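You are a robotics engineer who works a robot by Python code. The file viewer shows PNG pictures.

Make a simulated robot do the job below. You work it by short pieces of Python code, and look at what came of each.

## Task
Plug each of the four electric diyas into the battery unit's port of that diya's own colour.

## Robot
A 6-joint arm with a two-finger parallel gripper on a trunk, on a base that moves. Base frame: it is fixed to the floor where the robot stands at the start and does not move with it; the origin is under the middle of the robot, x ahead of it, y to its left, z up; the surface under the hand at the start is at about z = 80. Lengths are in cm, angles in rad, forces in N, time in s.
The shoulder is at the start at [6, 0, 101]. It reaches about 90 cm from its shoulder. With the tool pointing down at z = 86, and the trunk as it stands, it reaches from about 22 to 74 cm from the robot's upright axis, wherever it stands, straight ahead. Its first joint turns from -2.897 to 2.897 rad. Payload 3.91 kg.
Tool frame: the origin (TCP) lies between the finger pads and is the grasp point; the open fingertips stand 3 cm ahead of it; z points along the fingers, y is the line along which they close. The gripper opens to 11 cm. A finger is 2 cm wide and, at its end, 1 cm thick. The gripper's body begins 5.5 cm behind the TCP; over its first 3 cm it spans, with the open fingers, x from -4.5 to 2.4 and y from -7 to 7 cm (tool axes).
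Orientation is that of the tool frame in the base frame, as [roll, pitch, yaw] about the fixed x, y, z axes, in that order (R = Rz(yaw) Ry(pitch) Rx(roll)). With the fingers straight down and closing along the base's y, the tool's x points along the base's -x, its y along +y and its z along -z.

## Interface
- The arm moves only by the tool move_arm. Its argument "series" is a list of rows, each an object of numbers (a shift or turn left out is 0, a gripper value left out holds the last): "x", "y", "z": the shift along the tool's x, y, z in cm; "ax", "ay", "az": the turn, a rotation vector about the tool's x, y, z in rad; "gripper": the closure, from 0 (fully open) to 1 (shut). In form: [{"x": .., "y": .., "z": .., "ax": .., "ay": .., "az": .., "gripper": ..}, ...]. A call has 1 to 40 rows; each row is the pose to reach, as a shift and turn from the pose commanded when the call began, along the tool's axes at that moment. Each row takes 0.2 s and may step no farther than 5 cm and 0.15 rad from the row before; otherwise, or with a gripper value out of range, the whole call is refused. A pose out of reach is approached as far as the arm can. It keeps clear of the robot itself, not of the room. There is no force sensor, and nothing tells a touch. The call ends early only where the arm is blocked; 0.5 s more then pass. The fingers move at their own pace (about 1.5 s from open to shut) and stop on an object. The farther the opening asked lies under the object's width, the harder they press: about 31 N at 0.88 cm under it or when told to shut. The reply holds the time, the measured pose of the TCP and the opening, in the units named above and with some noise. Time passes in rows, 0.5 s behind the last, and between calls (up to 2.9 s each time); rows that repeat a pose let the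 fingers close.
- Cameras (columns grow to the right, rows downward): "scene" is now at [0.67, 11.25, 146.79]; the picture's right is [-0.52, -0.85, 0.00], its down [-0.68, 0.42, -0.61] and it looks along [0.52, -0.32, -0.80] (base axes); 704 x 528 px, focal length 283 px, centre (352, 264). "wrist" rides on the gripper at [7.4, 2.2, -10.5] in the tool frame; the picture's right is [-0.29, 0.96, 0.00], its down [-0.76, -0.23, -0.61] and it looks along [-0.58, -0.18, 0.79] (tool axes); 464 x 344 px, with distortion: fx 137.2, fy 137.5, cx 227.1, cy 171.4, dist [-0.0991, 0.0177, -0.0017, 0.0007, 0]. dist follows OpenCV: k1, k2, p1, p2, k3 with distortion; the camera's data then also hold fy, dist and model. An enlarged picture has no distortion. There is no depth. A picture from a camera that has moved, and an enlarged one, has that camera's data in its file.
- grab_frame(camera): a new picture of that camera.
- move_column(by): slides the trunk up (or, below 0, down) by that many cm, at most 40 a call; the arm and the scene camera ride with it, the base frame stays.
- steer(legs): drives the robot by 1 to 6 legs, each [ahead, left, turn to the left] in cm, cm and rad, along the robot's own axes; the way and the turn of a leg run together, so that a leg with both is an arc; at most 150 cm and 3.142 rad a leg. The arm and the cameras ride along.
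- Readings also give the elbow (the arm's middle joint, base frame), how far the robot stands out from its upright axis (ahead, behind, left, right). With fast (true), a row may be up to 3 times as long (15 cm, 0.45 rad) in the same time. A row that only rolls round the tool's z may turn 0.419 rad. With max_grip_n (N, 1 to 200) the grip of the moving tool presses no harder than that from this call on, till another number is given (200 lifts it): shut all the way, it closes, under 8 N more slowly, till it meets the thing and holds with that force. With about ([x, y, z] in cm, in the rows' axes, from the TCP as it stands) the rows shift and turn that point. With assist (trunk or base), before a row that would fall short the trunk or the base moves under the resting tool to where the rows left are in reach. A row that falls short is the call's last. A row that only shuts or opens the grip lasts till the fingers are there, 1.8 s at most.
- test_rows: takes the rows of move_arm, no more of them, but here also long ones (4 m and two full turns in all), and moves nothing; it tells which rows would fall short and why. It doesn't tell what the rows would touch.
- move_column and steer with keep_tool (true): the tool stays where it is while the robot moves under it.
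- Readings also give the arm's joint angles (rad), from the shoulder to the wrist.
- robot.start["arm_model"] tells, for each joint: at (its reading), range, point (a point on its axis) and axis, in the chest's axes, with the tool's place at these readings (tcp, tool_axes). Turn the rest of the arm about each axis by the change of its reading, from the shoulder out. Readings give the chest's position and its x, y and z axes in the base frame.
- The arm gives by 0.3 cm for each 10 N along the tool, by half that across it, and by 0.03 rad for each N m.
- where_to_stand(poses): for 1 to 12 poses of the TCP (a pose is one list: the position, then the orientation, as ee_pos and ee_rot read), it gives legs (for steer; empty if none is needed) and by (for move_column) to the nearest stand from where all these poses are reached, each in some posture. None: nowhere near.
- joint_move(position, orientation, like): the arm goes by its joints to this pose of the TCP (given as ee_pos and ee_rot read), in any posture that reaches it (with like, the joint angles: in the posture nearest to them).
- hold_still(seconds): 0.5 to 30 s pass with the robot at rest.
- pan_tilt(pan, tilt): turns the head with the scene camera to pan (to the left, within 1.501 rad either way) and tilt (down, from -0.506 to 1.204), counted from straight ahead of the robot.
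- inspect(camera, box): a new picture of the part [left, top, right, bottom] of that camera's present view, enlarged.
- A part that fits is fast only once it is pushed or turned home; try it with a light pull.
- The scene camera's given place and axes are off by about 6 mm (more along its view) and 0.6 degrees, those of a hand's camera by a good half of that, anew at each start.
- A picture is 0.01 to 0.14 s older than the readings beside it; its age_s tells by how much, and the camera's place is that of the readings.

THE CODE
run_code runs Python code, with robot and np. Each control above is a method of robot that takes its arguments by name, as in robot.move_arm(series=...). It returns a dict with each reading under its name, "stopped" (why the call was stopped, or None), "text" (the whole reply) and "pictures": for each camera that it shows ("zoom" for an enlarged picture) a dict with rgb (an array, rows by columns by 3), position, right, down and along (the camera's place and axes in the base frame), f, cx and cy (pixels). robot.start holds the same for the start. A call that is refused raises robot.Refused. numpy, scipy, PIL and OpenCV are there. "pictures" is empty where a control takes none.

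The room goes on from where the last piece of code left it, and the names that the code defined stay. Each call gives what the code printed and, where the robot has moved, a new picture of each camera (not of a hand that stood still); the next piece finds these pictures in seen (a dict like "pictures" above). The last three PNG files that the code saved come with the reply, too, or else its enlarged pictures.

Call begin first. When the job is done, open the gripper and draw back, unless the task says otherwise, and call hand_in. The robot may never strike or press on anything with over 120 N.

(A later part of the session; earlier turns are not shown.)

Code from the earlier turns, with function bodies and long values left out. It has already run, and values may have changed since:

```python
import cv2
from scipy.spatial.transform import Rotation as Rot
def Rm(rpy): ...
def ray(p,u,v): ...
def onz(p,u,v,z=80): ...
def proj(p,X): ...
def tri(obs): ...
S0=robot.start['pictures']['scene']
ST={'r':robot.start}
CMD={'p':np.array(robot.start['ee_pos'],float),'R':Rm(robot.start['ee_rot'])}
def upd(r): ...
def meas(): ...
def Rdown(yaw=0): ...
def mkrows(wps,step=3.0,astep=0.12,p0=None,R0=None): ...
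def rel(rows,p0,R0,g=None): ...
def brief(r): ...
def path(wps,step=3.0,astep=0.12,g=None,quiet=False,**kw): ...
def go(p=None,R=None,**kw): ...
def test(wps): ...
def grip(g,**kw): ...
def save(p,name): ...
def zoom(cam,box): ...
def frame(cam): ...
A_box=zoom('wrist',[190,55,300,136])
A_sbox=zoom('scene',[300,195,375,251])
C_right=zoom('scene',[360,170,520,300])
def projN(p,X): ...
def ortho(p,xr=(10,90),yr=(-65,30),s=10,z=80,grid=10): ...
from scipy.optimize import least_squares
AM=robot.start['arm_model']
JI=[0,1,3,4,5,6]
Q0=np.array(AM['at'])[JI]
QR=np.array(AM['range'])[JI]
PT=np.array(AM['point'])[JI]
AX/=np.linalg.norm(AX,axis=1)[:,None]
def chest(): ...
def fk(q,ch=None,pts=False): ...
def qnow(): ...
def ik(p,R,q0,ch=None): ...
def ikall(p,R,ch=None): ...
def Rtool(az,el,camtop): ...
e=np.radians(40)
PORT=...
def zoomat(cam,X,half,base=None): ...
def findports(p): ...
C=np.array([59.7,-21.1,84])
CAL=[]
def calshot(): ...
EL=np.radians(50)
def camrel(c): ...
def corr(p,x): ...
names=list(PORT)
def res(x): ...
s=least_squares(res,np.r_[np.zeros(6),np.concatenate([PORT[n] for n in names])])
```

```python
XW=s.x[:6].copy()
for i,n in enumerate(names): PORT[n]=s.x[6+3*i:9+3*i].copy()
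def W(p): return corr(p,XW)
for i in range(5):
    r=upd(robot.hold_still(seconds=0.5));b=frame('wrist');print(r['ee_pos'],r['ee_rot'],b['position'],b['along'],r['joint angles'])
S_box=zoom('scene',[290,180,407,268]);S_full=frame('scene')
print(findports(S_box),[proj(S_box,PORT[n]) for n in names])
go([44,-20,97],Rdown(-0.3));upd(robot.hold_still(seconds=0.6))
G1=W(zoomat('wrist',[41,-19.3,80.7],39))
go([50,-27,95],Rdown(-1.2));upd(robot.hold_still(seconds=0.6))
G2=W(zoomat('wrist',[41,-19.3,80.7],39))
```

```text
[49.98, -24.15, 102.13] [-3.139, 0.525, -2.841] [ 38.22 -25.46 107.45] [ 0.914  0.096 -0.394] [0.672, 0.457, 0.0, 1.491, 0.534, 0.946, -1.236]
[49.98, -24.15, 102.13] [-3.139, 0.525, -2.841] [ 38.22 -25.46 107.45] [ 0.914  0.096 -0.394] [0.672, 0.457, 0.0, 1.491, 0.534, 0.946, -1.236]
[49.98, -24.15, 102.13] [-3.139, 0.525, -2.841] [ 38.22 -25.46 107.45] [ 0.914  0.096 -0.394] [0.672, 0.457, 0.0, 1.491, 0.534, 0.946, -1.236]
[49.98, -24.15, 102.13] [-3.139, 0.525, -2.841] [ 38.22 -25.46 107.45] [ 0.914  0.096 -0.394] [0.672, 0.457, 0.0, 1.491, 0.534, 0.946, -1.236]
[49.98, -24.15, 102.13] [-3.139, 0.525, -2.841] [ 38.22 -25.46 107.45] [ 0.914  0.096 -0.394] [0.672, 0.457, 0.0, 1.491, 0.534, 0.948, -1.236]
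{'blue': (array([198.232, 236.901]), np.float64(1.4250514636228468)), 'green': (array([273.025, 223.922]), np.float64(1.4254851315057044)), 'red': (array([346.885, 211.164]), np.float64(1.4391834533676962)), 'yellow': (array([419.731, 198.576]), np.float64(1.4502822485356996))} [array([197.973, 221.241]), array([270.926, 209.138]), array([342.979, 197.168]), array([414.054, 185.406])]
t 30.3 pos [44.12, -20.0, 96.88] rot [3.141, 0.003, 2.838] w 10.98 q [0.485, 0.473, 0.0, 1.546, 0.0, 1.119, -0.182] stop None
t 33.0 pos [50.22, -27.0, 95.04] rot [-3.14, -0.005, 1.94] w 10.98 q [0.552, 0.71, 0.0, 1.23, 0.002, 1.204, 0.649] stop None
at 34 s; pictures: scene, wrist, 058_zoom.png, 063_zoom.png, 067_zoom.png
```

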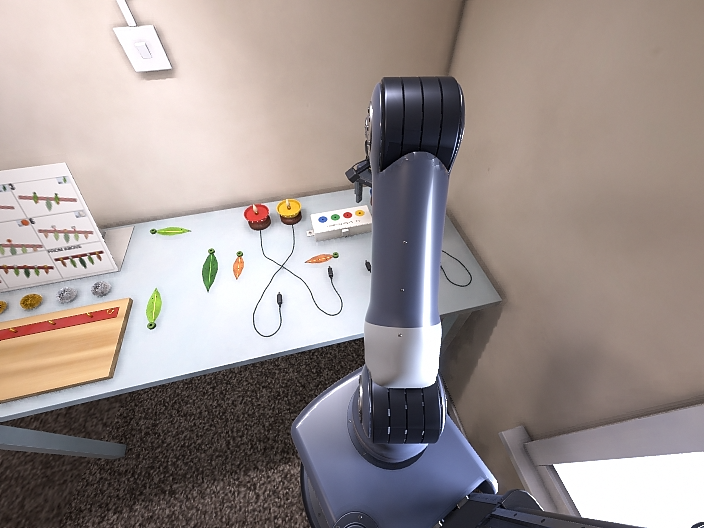

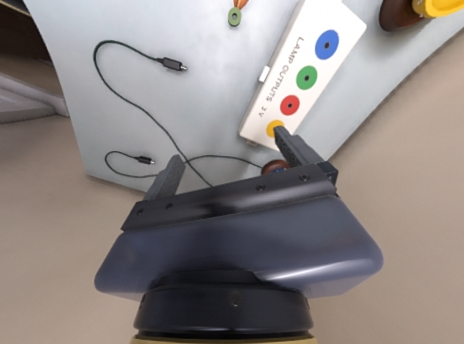

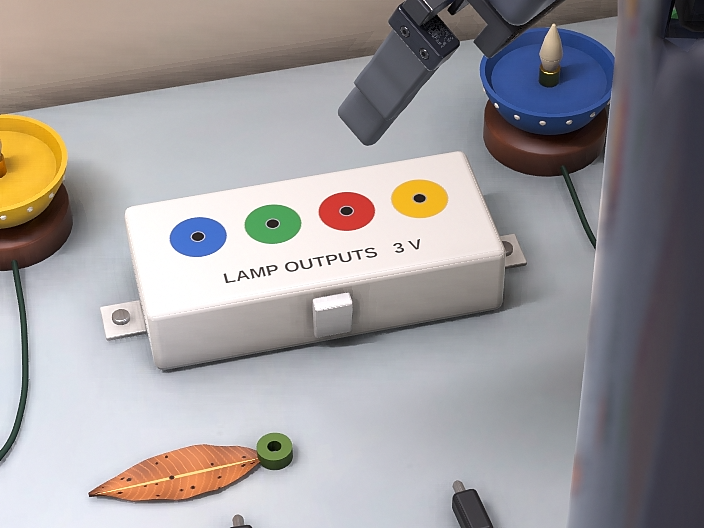

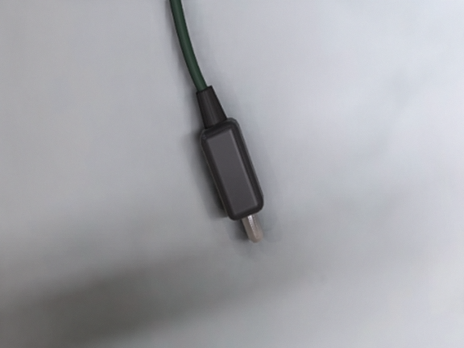

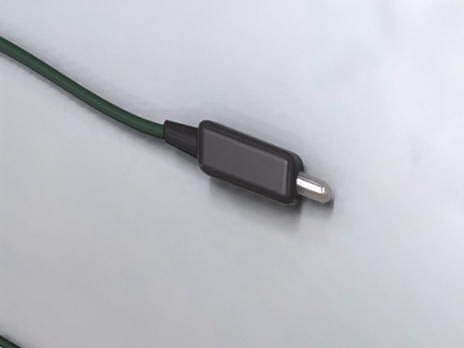

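```python
def big(p,box,k=4,name='big.png',marks=()):
    l,t,r_,b=box;im=cv2.resize(np.ascontiguousarray(p['rgb'][t:b,l:r_]),None,fx=k,fy=k,interpolation=cv2.INTER_CUBIC)
    for u in range((l//20+1)*20,r_,20): cv2.line(im,((u-l)*k,0),((u-l)*k,8),(255,0,0),1);cv2.putText(im,str(u),((u-l)*k-10,20),0,0.4,(255,0,0),1)
    for v in range((t//20+1)*20,b,20): cv2.line(im,(0,(v-t)*k),(8,(v-t)*k),(255,0,0),1);cv2.putText(im,str(v),(10,(v-t)*k+4),0,0.4,(255,0,0),1)
    for m in marks: cv2.circle(im,(int(round((m[0]-l)*k)),int(round((m[1]-t)*k))),2,(255,0,255),-1)
    if name: save(im,name)
    return im
big(G1,(160,70,300,260),4,'g1.png');big(G2,(150,100,350,220),4,'g2.png')
print('tip',tri([(G1,256,236),(G2,325,193)]))
print('relief end',tri([(G1,203,90),(G2,165,130.5)]))
print('top centre',tri([(G1,232,171),(G2,244,160)]))
```

```text
tip (array([ 43.305, -19.628,  80.12 ]), [0.085, 0.085])
relief end (array([ 38.897, -18.568,  80.406]), [0.091, 0.091])
top centre (array([ 41.161, -19.07 ,  80.702]), [0.101, 0.101])
at 34 s; pictures: g1.png, g2.png
```

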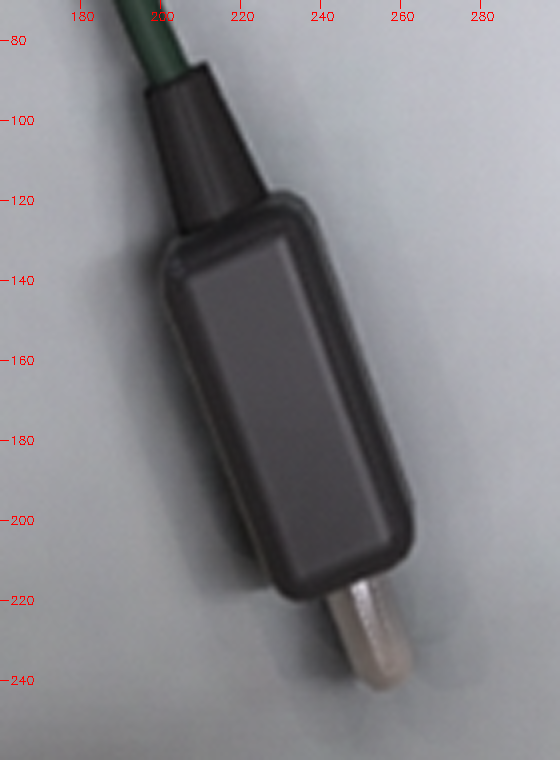

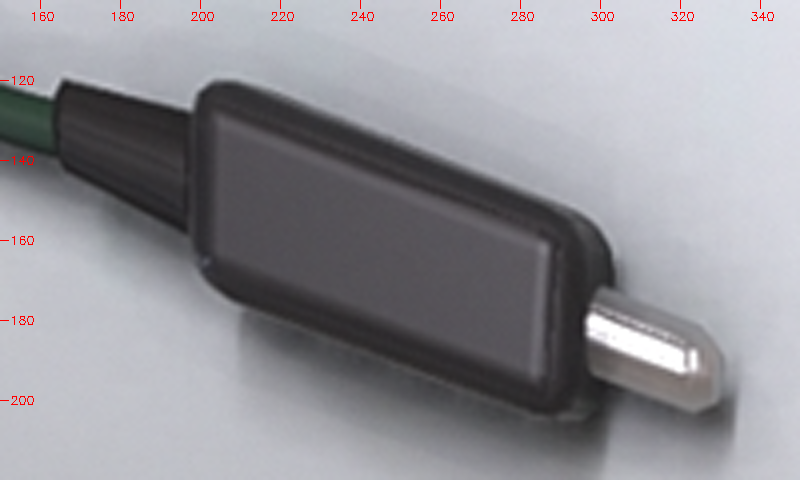

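```python
PG=np.array([41.2,-19.1,80.5])
go([50,-27,97],Rdown(-0.3))
go([42,-19,90],Rtool(0.9,np.radians(60),False));upd(robot.hold_still(seconds=0.6))
G3=W(zoomat('wrist',PG,39));G3f=W(frame('wrist'))
go([42,-19,94],Rdown(-0.3))
go([43,-20,90],Rtool(-1.8,np.radians(65),False));upd(robot.hold_still(seconds=0.6))
G4=W(zoomat('wrist',PG,39));G4f=W(frame('wrist'))
big(G3,(100,90,364,260),3,'g3.png');big(G4,(100,90,364,260),3,'g4.png');
```

```text
t 36.1 pos [49.98, -27.11, 97.06] rot [3.139, -0.002, 2.843] w 10.98 q [0.553, 0.688, 0.0, 1.208, 0.002, 1.25, -0.255] stop None
t 38.8 pos [41.95, -19.19, 90.02] rot [-3.14, 0.524, -2.246] w 10.98 q [0.744, 0.586, 0.0, 1.737, 0.653, 0.97, -2.058] stop None
t 42.0 pos [41.93, -19.1, 94.14] rot [-3.139, -0.005, 2.844] w 10.98 q [0.489, 0.468, 0.0, 1.658, -0.002, 1.018, -0.19] stop None
t 44.9 pos [42.87, -20.04, 90.15] rot [-3.139, 0.437, 1.346] w 10.98 q [0.29, 0.576, 0.0, 1.717, -0.567, 0.904, 1.876] stop None
at 45 s; pictures: scene, wrist, g3.png, g4.png
```

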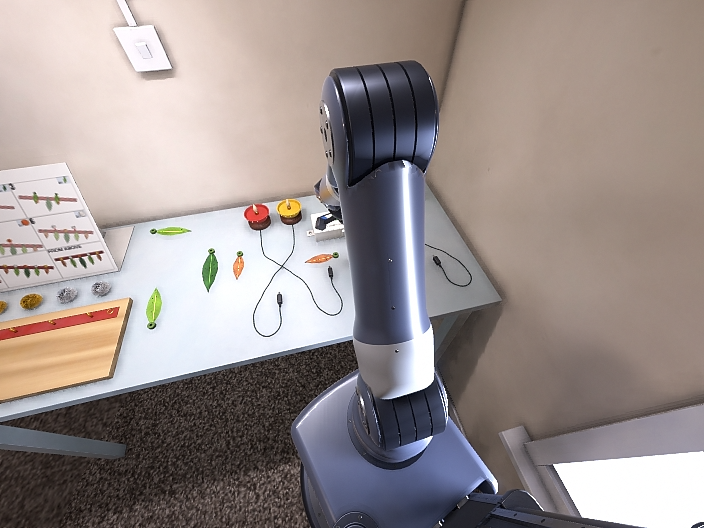

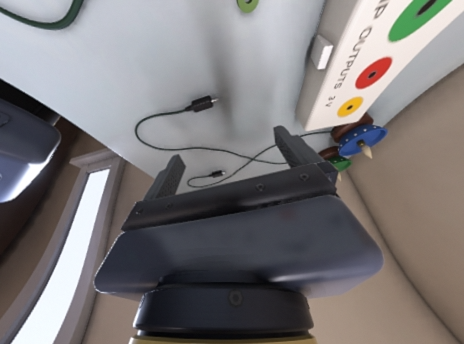

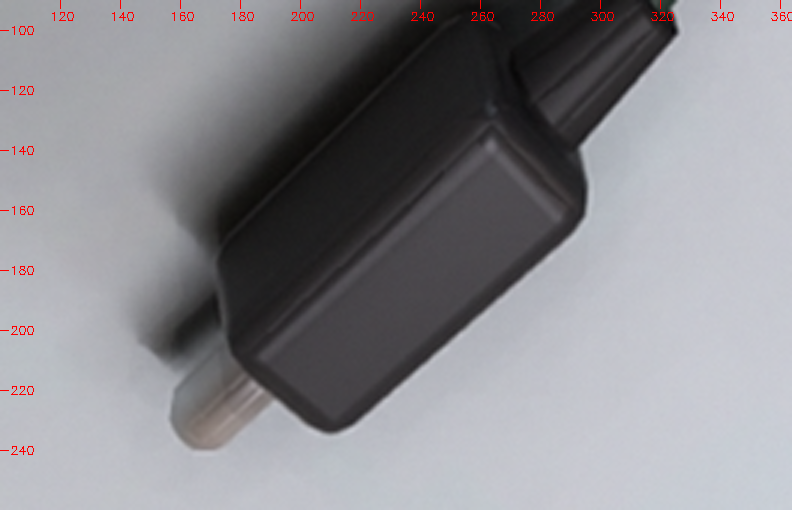

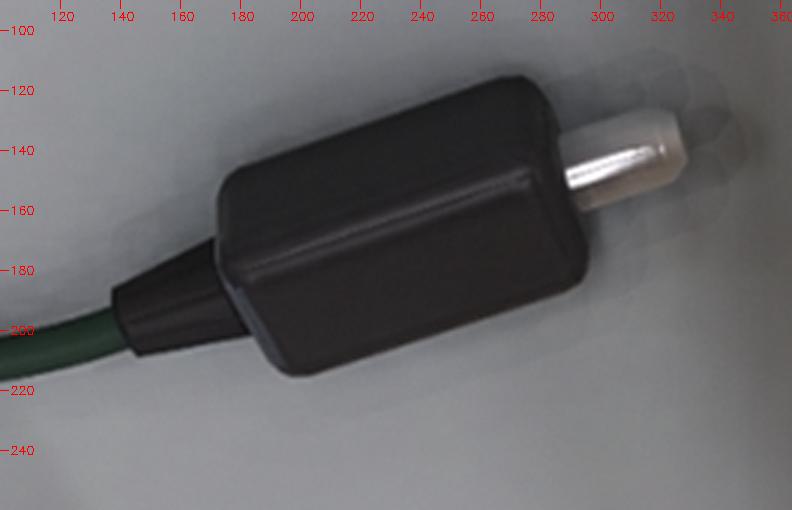

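```python
T,e1=tri([(G1,255.3,234.5),(G2,322,192),(G3,168,228.5),(G4,317,139.5)]);print('pin end centre',T,e1)
E_,e1=tri([(G1,204,89.5),(G2,165,130),(G3,317.5,92),(G4,141.5,197)]);print('relief end',E_,e1)
for n,o in dict(fr=[(G1,234,214),(G2,286,193),(G3,186,210)],fl=[(G1,257,205),(G2,287,159.5),(G3,211,229)],br=[(G1,207,138),(G2,204,163),(G3,263,137)],bl=[(G1,230,129),(G2,204,129),(G3,288,162)]).items(): print(n,tri(o))
a=(T-E_)/np.linalg.norm(T-E_);print(a,np.arctan2(a[1],a[0]),np.linalg.norm(T-E_))
save(ortho(G1,(37,45),(-23,-15),80,T[2],1),'o1.png');save(ortho(G2,(37,45),(-23,-15),80,T[2],1),'o2.png')
```

```text
pin end centre [ 43.208 -19.542  80.612] [0.119, 0.155, 0.124, 0.041]
relief end [ 38.92  -18.505  80.646] [0.106, 0.107, 0.097, 0.014]
fr (array([ 42.261, -19.662,  81.054]), [0.177, 0.149, 0.126])
fl (array([ 42.423, -18.897,  81.042]), [0.152, 0.126, 0.117])
br (array([ 40.017, -19.143,  81.057]), [0.135, 0.124, 0.104])
bl (array([ 40.19 , -18.395,  81.092]), [0.134, 0.127, 0.124])
[ 0.972 -0.235 -0.008] -0.23729521698021913 4.41181647333517
at 45 s; pictures: o1.png, o2.png
```

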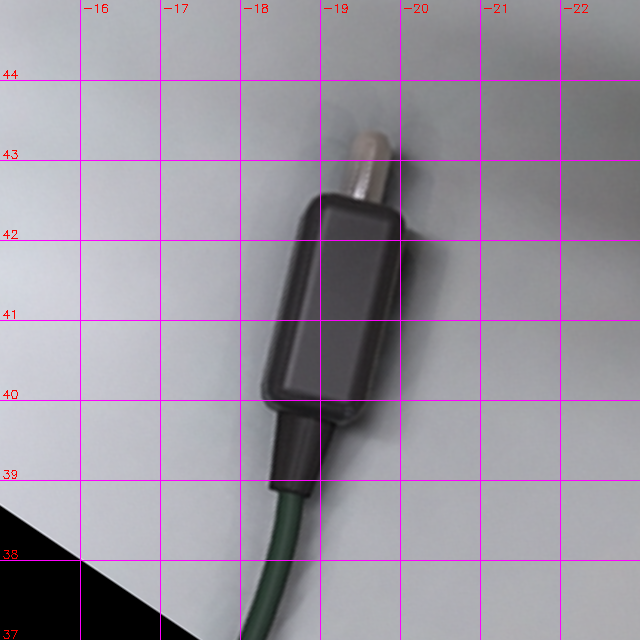

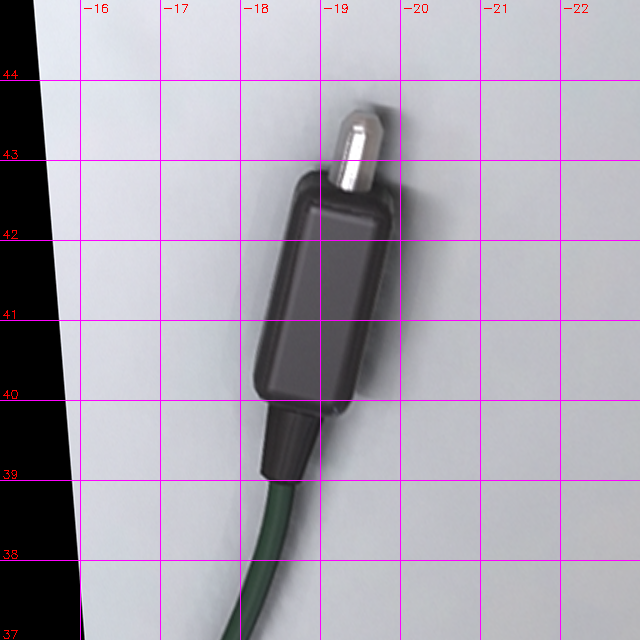

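```python
TA=-0.313;U=np.array([np.cos(TA),np.sin(TA),0]);V=np.array([-np.sin(TA),np.cos(TA),0])
def onv(p,u,v,val):
    o,d=ray(p,u,v);X=o+d*(val-o@V)/(d@V);return X
for uv in [(500,432),(523,427),(526,445),(553,463),(700,402)]:
    X=onv(S0,*uv,-38.5);print(uv,X,'u',X@U)
for uv in [(501,301),(423,178),(350,190),(130,225)]:
    X=onz(S0,*uv,80);print(uv,X,X@U,X@V)
def hull(q):
    p,R,P=fk(q,pts=True)
    L=[p+R@np.array(a,float) for a in [(0,6.5,3),(0,-6.5,3),(2.4,8,-5.5),(2.4,-8,-5.5),(-4.5,8,-5.5),(-4.5,-8,-5.5),(3,8,-11),(3,-8,-11),(-4.5,8,-11),(-4.5,-8,-11),(10,5,-11),(10,-1,-11),(9,2,-8)]]
    return np.array(L),P
def clear(qs):
    m=dict(right=99,back=99,z=999)
    for q in qs:
        L,P=hull(q)
        m['right']=min(m['right'],(L@V).min()+37.5,(P[[2,4]]@V).min()+37.5-6)
        m['back']=min(m['back'],80-(L@U).max(),80-6-(P[[2,4]]@U).max())
        m['z']=min(m['z'],L[:,2].min(),P[4,2]-6)
    return {k:round(v,1) for k,v in m.items()}
def jplan(p,R,qseed,n=24):
    qa,_=ik(CMD['p'],CMD['R'],qnow());qb,e=ik(np.array(p,float),R,np.array(qseed,float))
    qs=[qa+(qb-qa)*t for t in np.linspace(0,1,n+1)]
    print('err',round(e,3),'q',qb,clear(qs))
    return [fk(q) for q in qs[1:-1]]+[(np.array(p,float),R)],qs
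E=np.radians(40)
go([42,-22,102],Rdown(0.2))
wps,qs=jplan([36,-35,94],Rtool(-0.2,E,True),[1.2,0.8,1.9,1.6,0.77,0.56])
print(np.array([w[0] for w in wps[::3]]))
print(clear([ik(np.array([30,-37.4,82.9]),Rtool(-0.2,E,True),qs[-1])[0]]))
```

```text
(500, 432) [-14.109 -35.9    41.109] u -2.369334891117938
(523, 427) [-14.58  -35.747  55.94 ] u -2.864753717384337
(526, 445) [-18.498 -34.479  52.64 ] u -6.982597534262301
(553, 463) [-22.848 -33.072  60.779] u -11.554672348845925
(700, 402) [-17.541 -34.789 103.576] u -5.976902145319156
(501, 301) [ 12.184 -43.047  80.   ] 24.846275282241937 -37.20382114193494
(423, 178) [ 65.086 -60.505  80.   ] 80.55368550960529 -37.5243904131229
(350, 190) [ 73.614 -32.723  80.   ] 80.11377432982803 -8.466391671829529
(130, 225) [96.194 38.831 80.   ] 79.56395790930966 66.56441594413288
t 49.3 pos [41.91, -22.09, 102.14] rot [-3.14, 0.001, -2.94] w 10.98 q [0.55, 0.387, 0.0, 1.497, 0.0, 1.253, -0.75] stop None
err 0.0 q [1.143 0.504 1.912 1.427 0.677 1.03 ] {'right': np.float64(6.1), 'back': np.float64(25.0), 'z': np.float64(90.8)}
[[ 41.998 -21.872 101.298]
 [ 42.111 -21.755  99.587]
 [ 42.311 -22.174  98.381]
 [ 42.427 -23.245  97.54 ]
 [ 42.249 -24.994  96.907]
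 [ 41.563 -27.346  96.322]
 [ 40.178 -30.128  95.641]
 [ 37.964 -33.084  94.75 ]]
{'right': np.float64(1.9), 'back': np.float64(36.9), 'z': np.float64(81.0)}
at 49 s; pictures: scene, wrist
```

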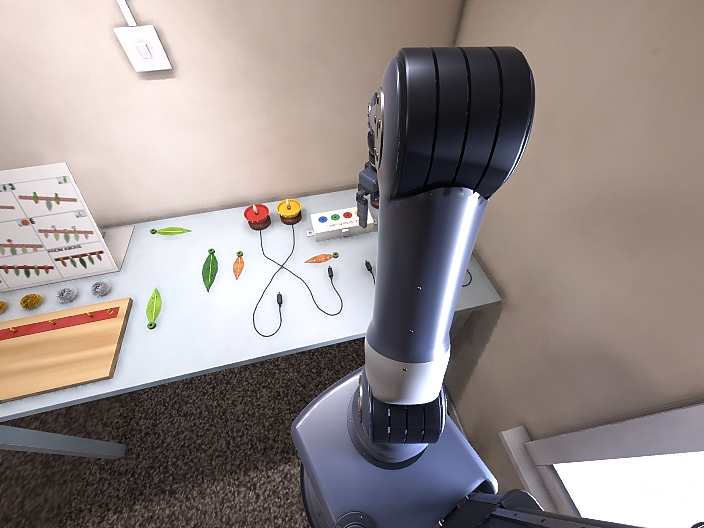

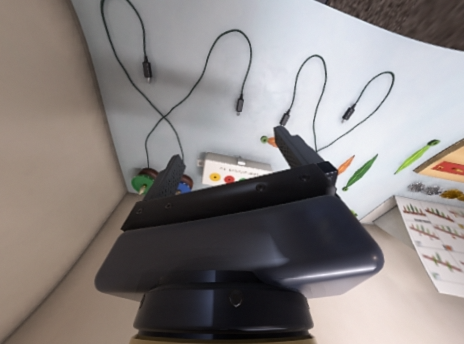

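```python
r=path(wps,step=3,astep=0.13,g=0.7)
upd(robot.hold_still(seconds=0.6))
Bz=W(zoomat('wrist',[32,-37.6,80.6],39))
save(ortho(Bz,(27,37),(-42,-33),70,80.6,1),'o1.png')
```

```text
t 60.2 pos [35.98, -35.25, 94.01] rot [-3.138, -0.873, -0.197] w 3.27 q [1.145, 0.508, 0.0, 1.902, 1.415, 0.684, 1.038] stop None
at 61 s; pictures: scene, wrist, o1.png
```

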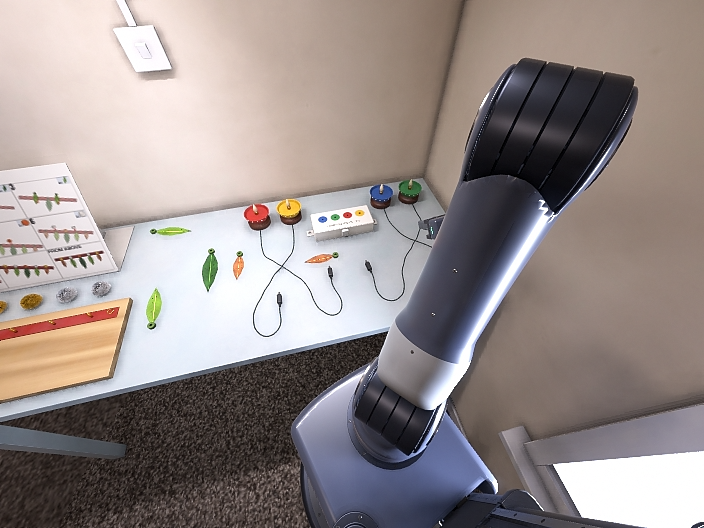

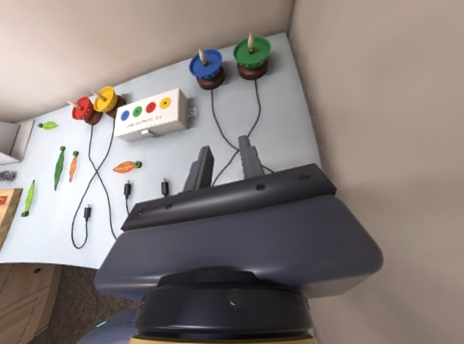

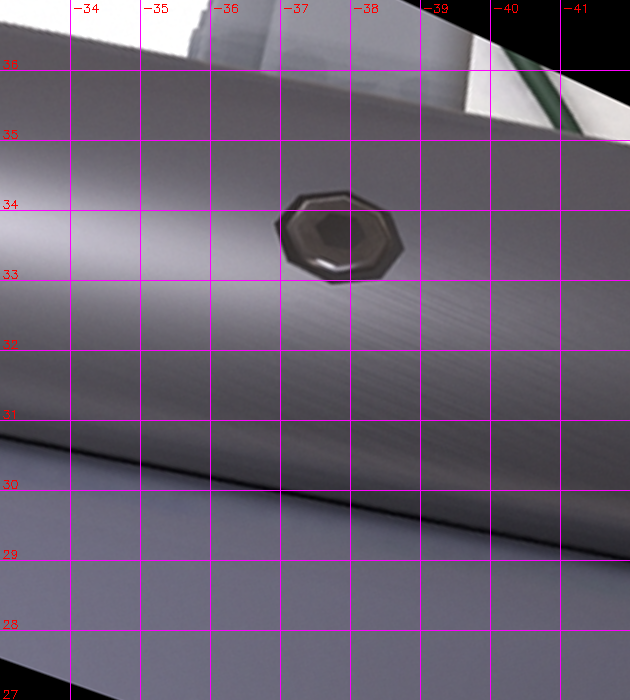

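```python
REF=frame('scene');REFz=zoom('scene',[190,170,450,365])
r=go([29,-36.3,87.5]);upd(robot.hold_still(seconds=0.6))
Bz=W(zoomat('wrist',[32,-37.6,80.6],39))
save(REFz,'ref.png');save(Bz,'bz.png');save(ortho(Bz,(27,37),(-42,-33),70,80.6,1),'o1.png')
```

```text
t 62.1 pos [28.89, -36.37, 87.64] rot [-3.139, -0.874, -0.198] w 3.27 q [1.354, 0.667, 0.0, 1.96, 1.499, 0.782, 0.7] stop None
at 63 s; pictures: scene, wrist, ref.png, bz.png, o1.png
```

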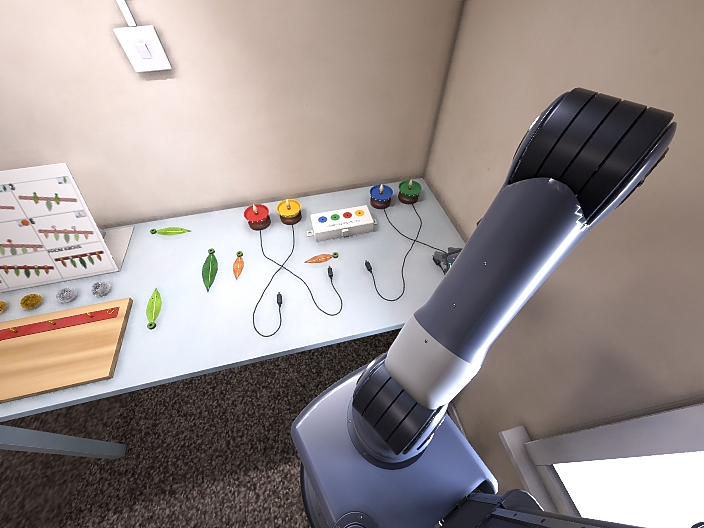

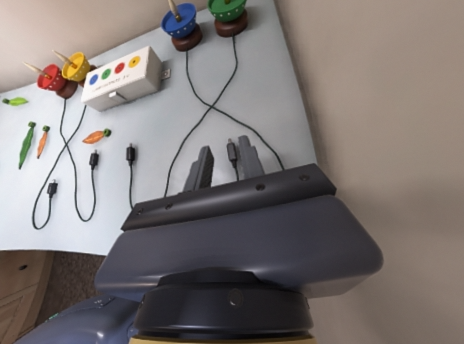

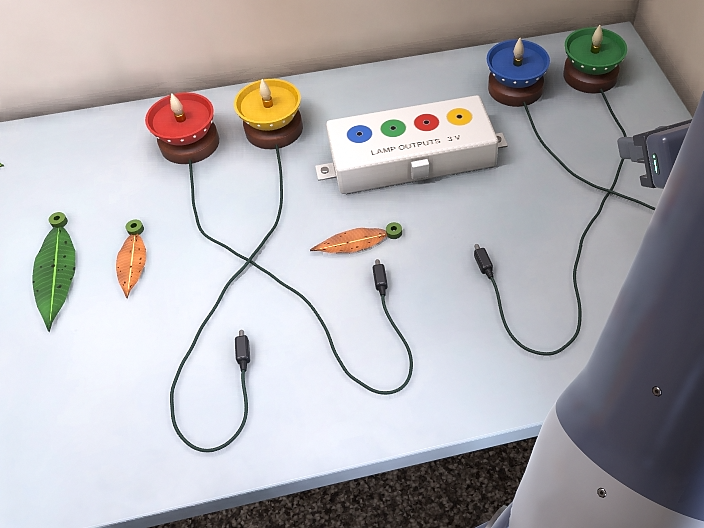

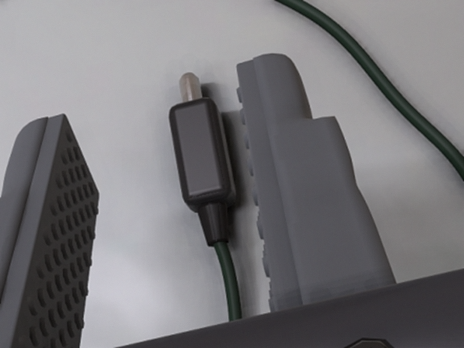

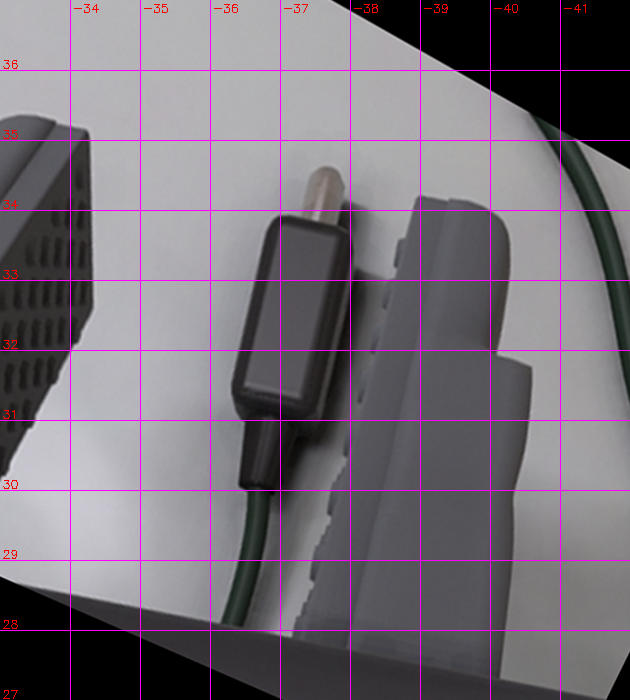

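```python
MP=np.mean([camrel(c)[0] for c in CAL],0);MR=Rot.from_matrix([camrel(c)[1] for c in CAL]).mean().as_matrix()
MP=np.array([7.4,2.17,-10.45])
MPc=MP+MR@XW[:3];MRc=MR@Rot.from_rotvec(XW[3:]).as_matrix();print(MPc)
def intool(p):
    q=dict(p);q['position']=MPc;q['right'],q['down'],q['along']=MRc.T;return q
def toolpose(p):  # p corrected picture
    R=np.c_[p['right'],p['down'],p['along']]@MRc.T;return p['position']-R@MPc,R
def ony(p,u,v,y):
    o,d=ray(p,u,v);return o+d*(y-o[1])/d[1]
Bt=intool(Bz)
for uv in [(65,114),(99,195),(85,290),(80,347),(33,235),(0,325)]: print(uv,ony(Bt,*uv,-1.635))
for uv in [(237,64),(270,310)]:
    o,d=ray(Bt,*uv);print(uv,[ (o+d*(x-o[0])/d[0]) for x in (0.7,1.0)])
big(Bz,(0,90,150,344),3,'g1.png',[proj(Bt,[x,-1.635,3]) for x in(-1,0,1)]);
```

```text
[  6.995   2.215 -10.84 ]
(65, 114) [ 1.068 -1.635  2.756]
(99, 195) [-0.785 -1.635  2.75 ]
(85, 290) [-0.731 -1.635 -0.328]
(80, 347) [-0.823 -1.635 -1.635]
(33, 235) [ 1.175 -1.635 -1.312]
(0, 325) [ 1.42  -1.635 -3.544]
(237, 64) [array([0.7  , 1.635, 3.66 ]), array([1.   , 1.663, 2.969])]
(270, 310) [array([ 0.7  ,  1.549, -3.542]), array([ 1.   ,  1.581, -3.89 ])]
at 63 s; pictures: g1.png
```

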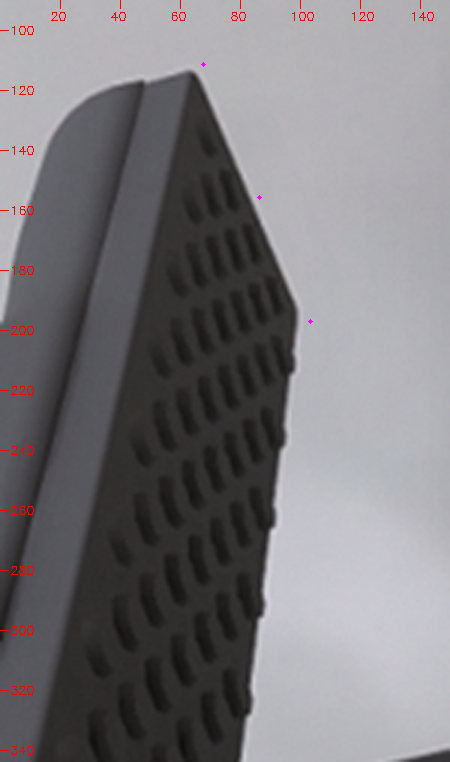

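```python
def plugpose(p,tip,rel_):
    a=onz(p,*tip,80.6);b=onz(p,*rel_,80.6);d=(a-b)/np.linalg.norm(a-b)
    c=(a+b)/2;az=np.arctan2(d[1],d[0]);print('centre',c,'az',round(az,3),'len',round(np.linalg.norm(a-b),2));return c,az
def graspp(c,az,z=82.87):
    d=np.array([np.cos(az),np.sin(az),0]);p=c-2.0*d;p[2]=z;return p,Rtool(az,E,True)
c,az=plugpose(Bz,(188,72),(218.5,243))
gp,gR=graspp(c,az)
print(clear([ik(gp,gR,qnow())[0]]))
r=go(gp+[0,0,1.6],gR,step=1.5);upd(robot.hold_still(seconds=0.8));brief(ST['r'])
Bz=W(zoomat('wrist',c,39));print(gp,toolpose(Bz)[0])
big(Bz,(120,40,340,310),3,'g1.png',[proj(Bz,c+t*np.array([np.cos(az),np.sin(az),0])) for t in(-2.35,0,2.35)]);
```

```text
centre [ 32.31  -37.211  80.6  ] az -0.227 len 4.72
{'right': np.float64(2.9), 'back': np.float64(36.9), 'z': np.float64(80.9)}
t 63.8 pos [30.44, -36.8, 84.43] rot [3.138, -0.869, -0.223] w 3.27 q [1.306, 0.761, 0.0, 1.944, 1.653, 0.742, 0.578] stop None
t 64.6 pos [30.44, -36.8, 84.44] rot [3.136, -0.869, -0.223] w 3.27 q [1.306, 0.761, 0.0, 1.944, 1.653, 0.742, 0.578] stop None
[ 30.361 -36.76   82.87 ] [ 30.225 -36.866  84.537]
at 65 s; pictures: scene, wrist, g1.png
```

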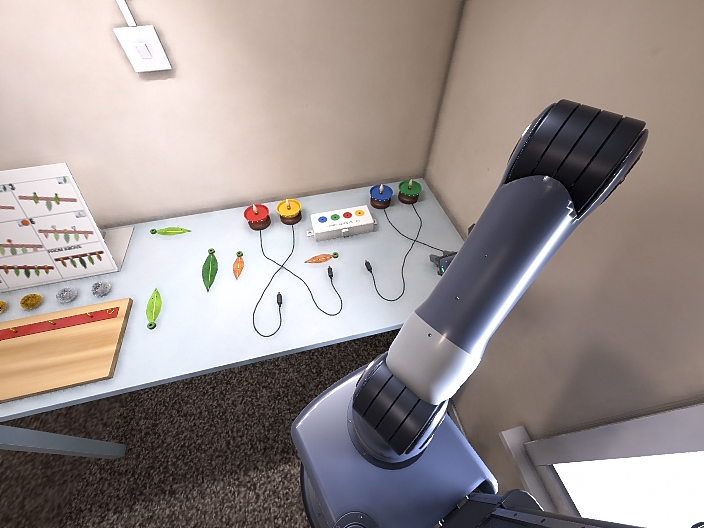

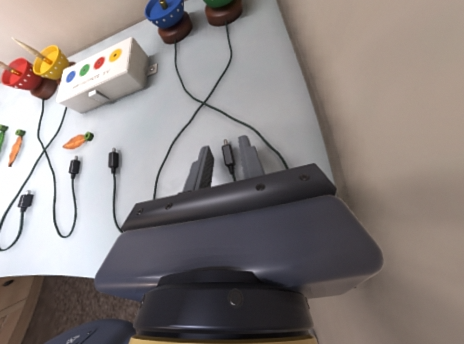

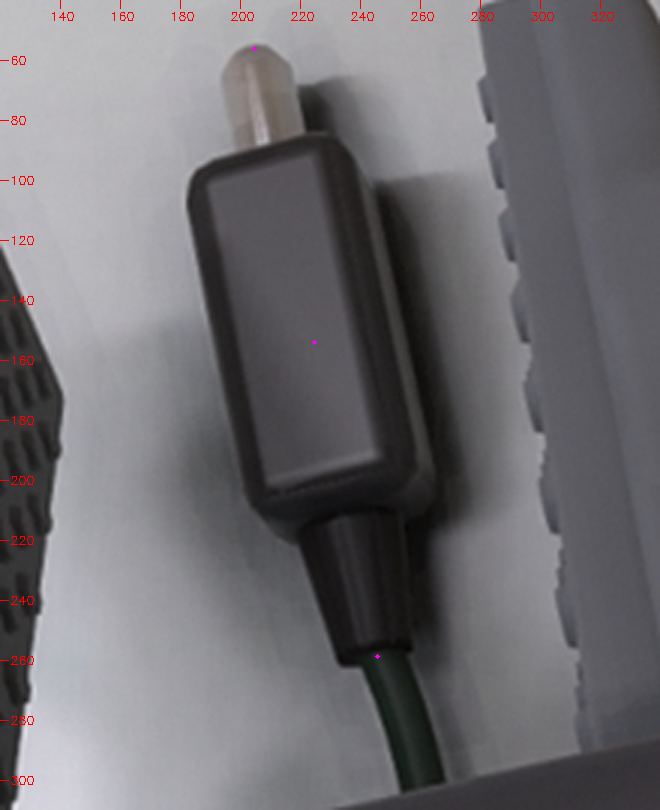

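```python
def tp():
    return toolpose(W(frame('wrist')))
def hold(t=0.6): return upd(robot.hold_still(seconds=t))
r=go(gp+[0.08,0.05,0],gR,step=0.6);hold();print(tp()[0],gp)
r=grip(0.85);r=grip(1.0);hold()
GP=tp();print(GP[0])
HB=W(zoomat('wrist',c,39))
big(HB,(100,20,360,330),3,'g1.png',[proj(HB,c+t*np.array([np.cos(az),np.sin(az),0])) for t in(-2.35,0,2.35)]);
```

```text
t 65.6 pos [30.31, -36.76, 83.04] rot [3.136, -0.869, -0.223] w 3.27 q [1.304, 0.806, 0.0, 1.937, 1.695, 0.745, 0.522] stop None
[ 30.309 -36.947  82.868] [ 30.361 -36.76   82.87 ]
t 67.0 pos [30.36, -36.72, 83.0] rot [3.138, -0.869, -0.223] w 1.66 q [1.302, 0.808, 0.0, 1.937, 1.698, 0.744, 0.522] stop None
t 67.6 pos [30.36, -36.83, 82.91] rot [3.139, -0.868, -0.224] w 1.19 q [1.302, 0.806, 0.0, 1.936, 1.695, 0.744, 0.527] stop None
[ 30.348 -36.978  82.866]
at 68 s; pictures: scene, wrist, g1.png
```

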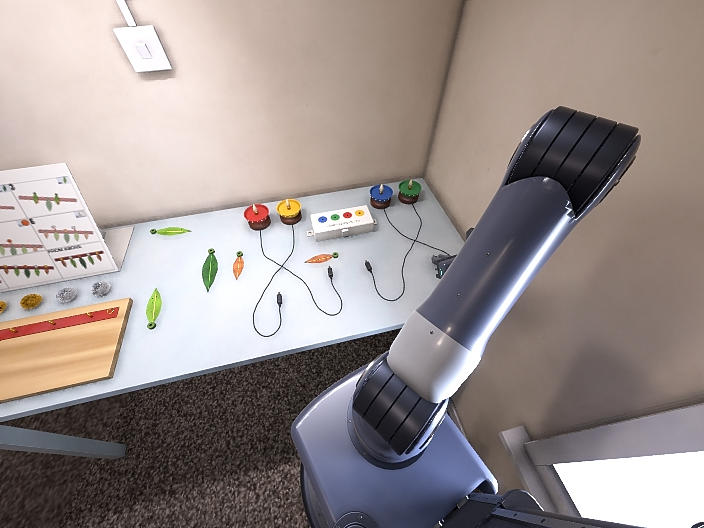

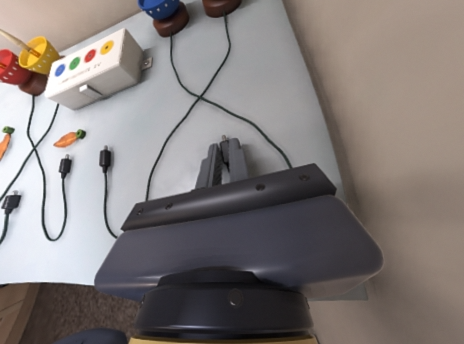

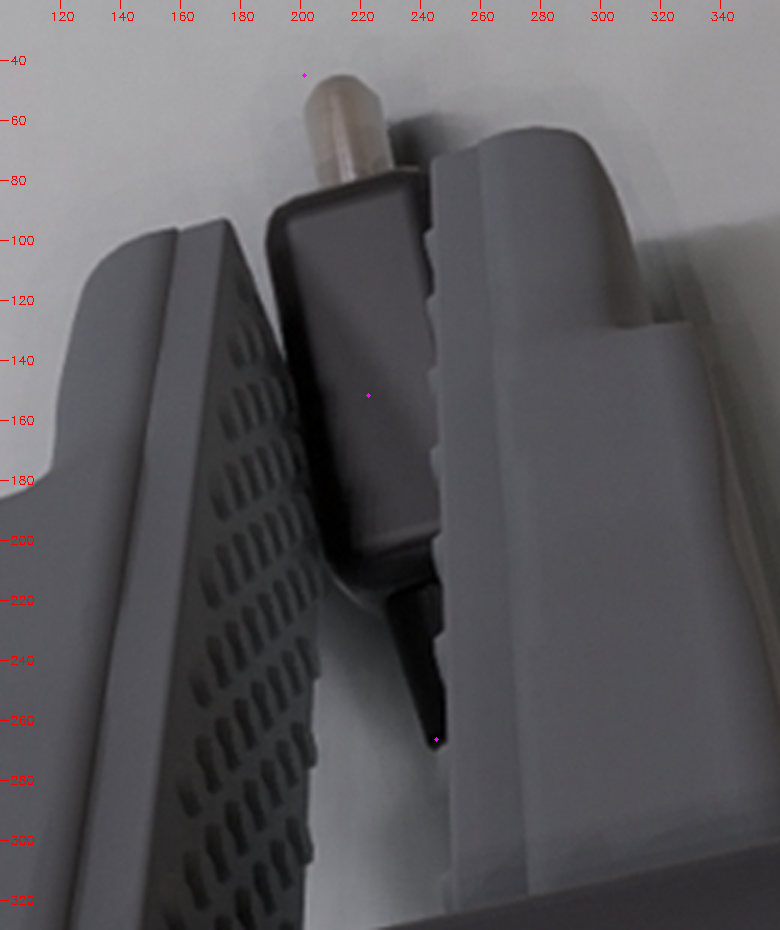

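```python
def inhand(p,uv):
    tpp,tR=toolpose(p);X=onz(p,*uv,80.6);a=tR.T@(X-tpp);b=ony(intool(p),*uv,0);print('pin centre in tool: by table height',a,'by mid plane',b);return a
PIN=inhand(HB,(214,58))
AXT=np.array([np.sin(E),0,np.cos(E)])
r=go(CMD['p']+[0,0,3],step=1.0)
r=go([33,-33,96],step=2.0);hold()
HB2=W(zoomat('wrist',CMD['p']+CMD['R']@(PIN-2.1*AXT),39))
big(HB2,(100,20,360,330),3,'g1.png',[proj(intool(HB2),PIN)]);
wps,qs=jplan([50,-24,104],Rtool(0.7,np.pi/2-E,False),[0.6,0.7,1.3,0.85,1.0,-1.8])
for w in wps[::3]:print(w[0],-w[1]@AXT)
```

```text
pin centre in tool: by table height [ 0.82  -0.017  4.487] by mid plane [0.868 0.    4.371]
t 69.2 pos [30.5, -36.85, 86.06] rot [3.139, -0.869, -0.223] w 1.19 q [1.302, 0.716, 0.0, 1.943, 1.602, 0.737, 0.651] stop None
t 71.0 pos [33.0, -32.96, 96.12] rot [3.138, -0.871, -0.225] w 1.19 q [1.192, 0.386, 0.0, 2.002, 1.375, 0.695, 1.07] stop None
err 0.0 q [ 0.763  0.542  1.364  0.739  1.247 -1.712] {'right': np.float64(6.7), 'back': np.float64(18.3), 'z': np.float64(93.0)}
[ 34.037 -32.87   96.458] [-0.995  0.1   -0.002]
[ 36.992 -32.24   97.764] [-0.962 -0.268  0.051]
[ 39.686 -31.314  98.958] [-0.804 -0.566  0.184]
[ 42.102 -30.173 100.04 ] [-0.565 -0.737  0.372]
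[ 44.239 -28.894 101.017] [-0.306 -0.756  0.578]
[ 46.11  -27.545 101.904] [-0.09  -0.635  0.767]
[ 47.739 -26.183 102.722] [ 0.037 -0.416  0.909]
[ 49.156 -24.853 103.495] [ 0.051 -0.159  0.986]
at 72 s; pictures: scene, wrist, g1.png
```

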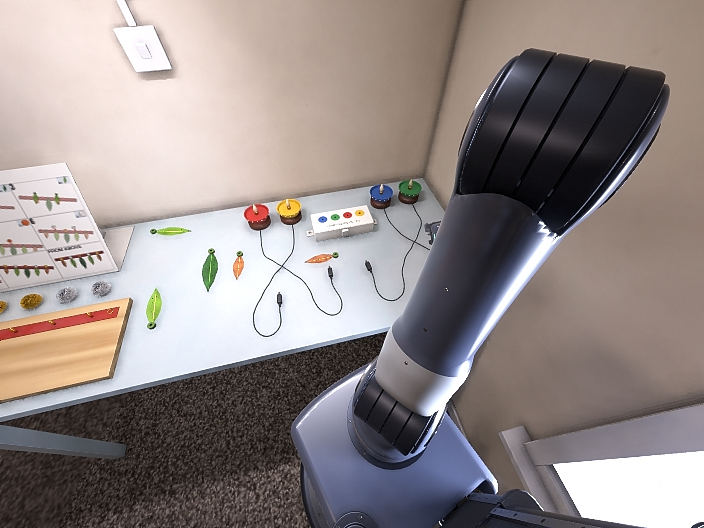

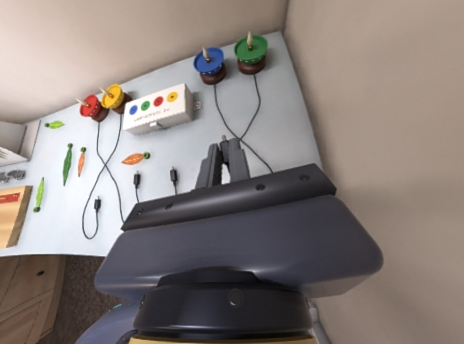

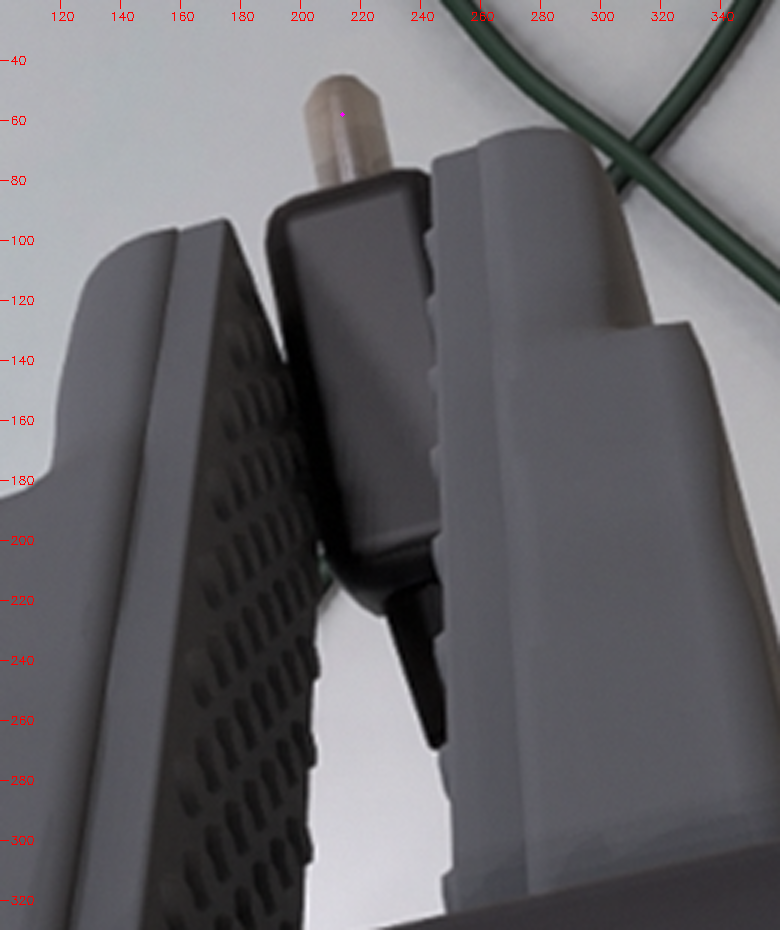

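```python
RI=Rtool(0.7,np.pi/2-E,False)
wps,qs=jplan([47,-26,103],RI,[0.6,0.7,1.3,0.85,1.0,-1.8])
r=path(wps,step=3,astep=0.13);hold(1)
z=zoom('scene',[290,130,490,320])
```

```text
err 0.0 q [ 0.839  0.538  1.404  0.737  1.269 -1.793] {'right': np.float64(6.7), 'back': np.float64(20.5), 'z': np.float64(92.7)}
t 82.1 pos [47.09, -26.03, 103.0] rot [-3.135, 0.695, -2.437] w 1.19 q [0.838, 0.539, 0.0, 1.405, 0.735, 1.265, -1.796] stop None
at 83 s; pictures: scene, wrist, 121_zoom.png
```

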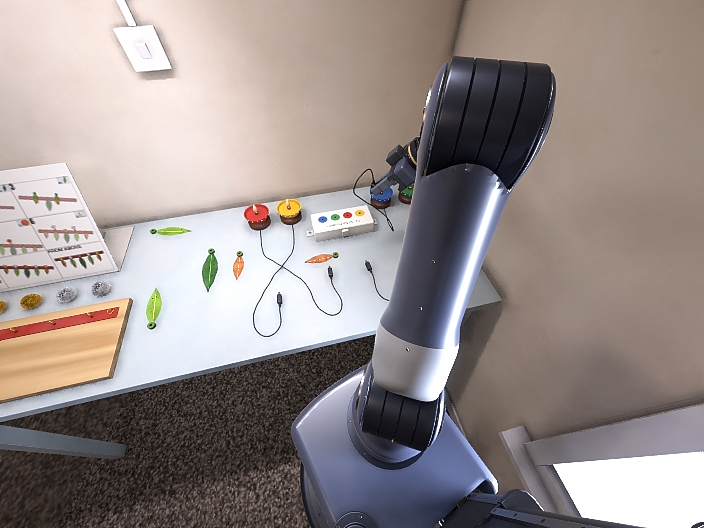

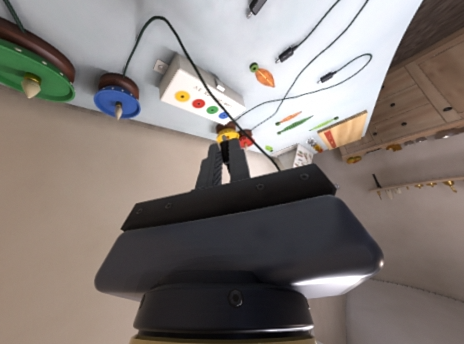

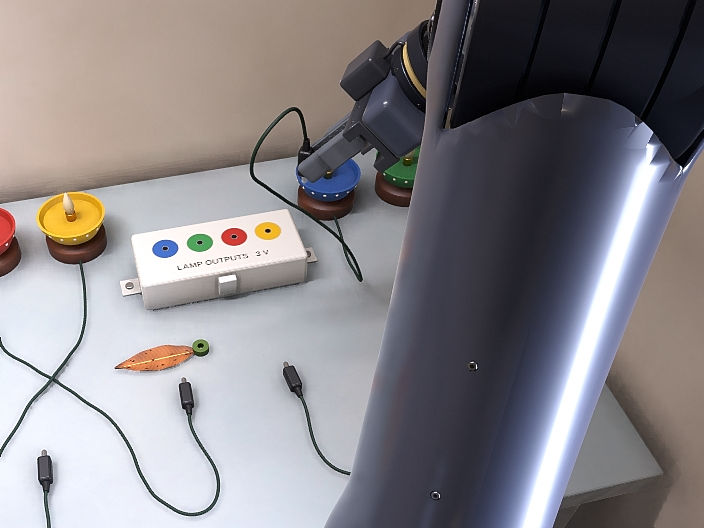

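```python
def tcpfor(port,h,R,pin=None):
    pin=PIN if pin is None else pin
    return PORT[port]+[0,0,h+0.25]-R@pin     # h: height of the pin's very end over the port
r=go(tcpfor('blue',9,RI),RI,step=1.5);hold(1)
z=zoom('scene',[270,150,430,290])
```

```text
t 86.5 pos [59.92, -16.91, 97.69] rot [-3.139, 0.694, -2.439] w 1.19 q [0.527, 0.709, 0.0, 1.299, 0.784, 1.019, -1.616] stop None
at 88 s; pictures: scene, wrist, 125_zoom.png
```

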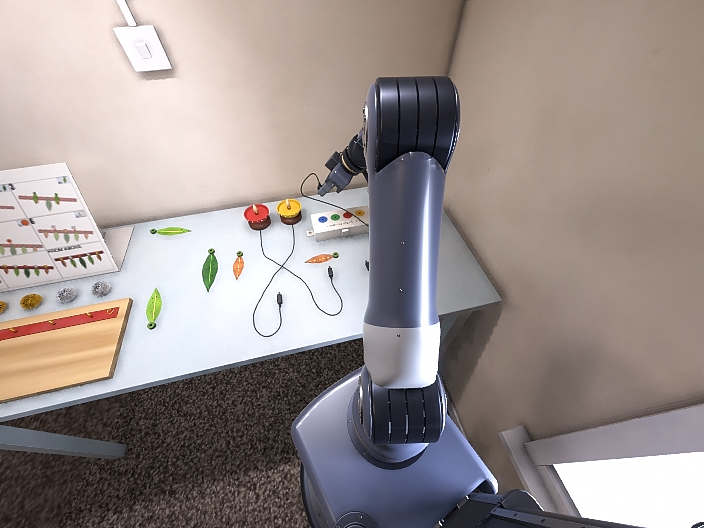

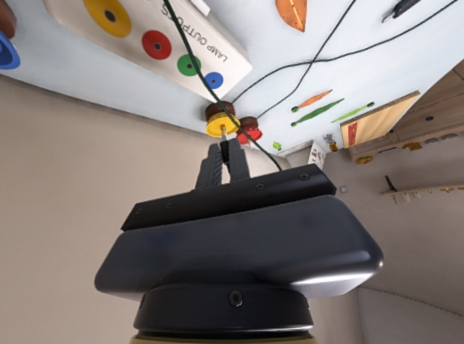

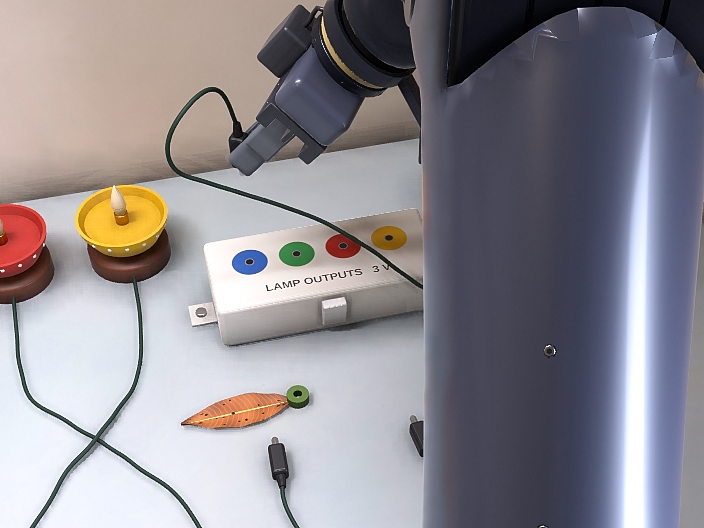

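```python
# scene camera correction from ports + plugs
fs=findports(S_box)
obs=[(S_box,fs[n][0],PORT[n]) for n in names]
obs+=[(REFz,(477,246),np.array([43.27,-19.54,80.6])),(C_right,(326,348),np.array([34.37,-37.69,80.6]))]
def rs(x):
    out=[]
    for p,uv,X in obs:
        o,d=ray(corr(p,x),*uv);out+=list(np.cross(X-o,d))
    return np.r_[out,x[:3]*0.05/0.7,x[3:]*0.05/0.01]
s2=least_squares(rs,np.zeros(6));XS=s2.x;print(XS,np.abs(s2.fun).max())
def S(p): return corr(p,XS)
zs=S(z);w=W(frame('wrist'))
for uv in [(213,89),(180,120),(168,150),(180,174),(240,191),(300,211),(345,236),(390,266),(420,286)]:
    o,d=ray(zs,*uv);print(uv,[(h,proj(w,o+d*(h-o[2])/d[2]).round(0).tolist()) for h in (84,87,90,93,96,99)])
wz=zoom('wrist',[90,0,330,178])
```

```text
[-0.111 -0.06   1.127  0.009 -0.002  0.007] 0.08051883852725411
(213, 89) [(84, [149.0, 149.0]), (87, [157.0, 154.0]), (90, [166.0, 159.0]), (93, [179.0, 165.0]), (96, [195.0, 174.0]), (99, [218.0, 187.0])]
(180, 120) [(84, [170.0, 145.0]), (87, [178.0, 149.0]), (90, [190.0, 154.0]), (93, [204.0, 160.0]), (96, [224.0, 169.0]), (99, [250.0, 181.0])]
(168, 150) [(84, [183.0, 139.0]), (87, [194.0, 143.0]), (90, [207.0, 148.0]), (93, [223.0, 154.0]), (96, [246.0, 162.0]), (99, [276.0, 174.0])]
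(180, 174) [(84, [189.0, 131.0]), (87, [201.0, 135.0]), (90, [215.0, 139.0]), (93, [235.0, 146.0]), (96, [261.0, 154.0]), (99, [298.0, 167.0])]
(240, 191) [(84, [176.0, 115.0]), (87, [189.0, 118.0]), (90, [207.0, 122.0]), (93, [232.0, 128.0]), (96, [267.0, 137.0]), (99, [318.0, 152.0])]
(300, 211) [(84, [159.0, 89.0]), (87, [174.0, 90.0]), (90, [196.0, 92.0]), (93, [229.0, 95.0]), (96, [281.0, 102.0]), (99, [369.0, 117.0])]
(345, 236) [(84, [145.0, 53.0]), (87, [163.0, 49.0]), (90, [192.0, 43.0]), (93, [240.0, 35.0]), (96, [334.0, 24.0]), (99, [1622.0, -521.0])]
(390, 266) [(84, [120.0, -27.0]), (87, [142.0, -57.0]), (90, [185.0, -132.0]), (93, [423.0, -804.0]), (96, [1080122.0, -1457305.0]), (99, [-17273.0, 10254.0])]
(420, 286) [(84, [-36.0, -401.0]), (87, [-201.0, -1283.0]), (90, [-1075.0, -18394.0]), (93, [-400138218109.0, 1591674845052.0]), (96, [-2750.0, 4152.0]), (99, [-135.0, 395.0])]
at 88 s; pictures: 128_zoom.png
```

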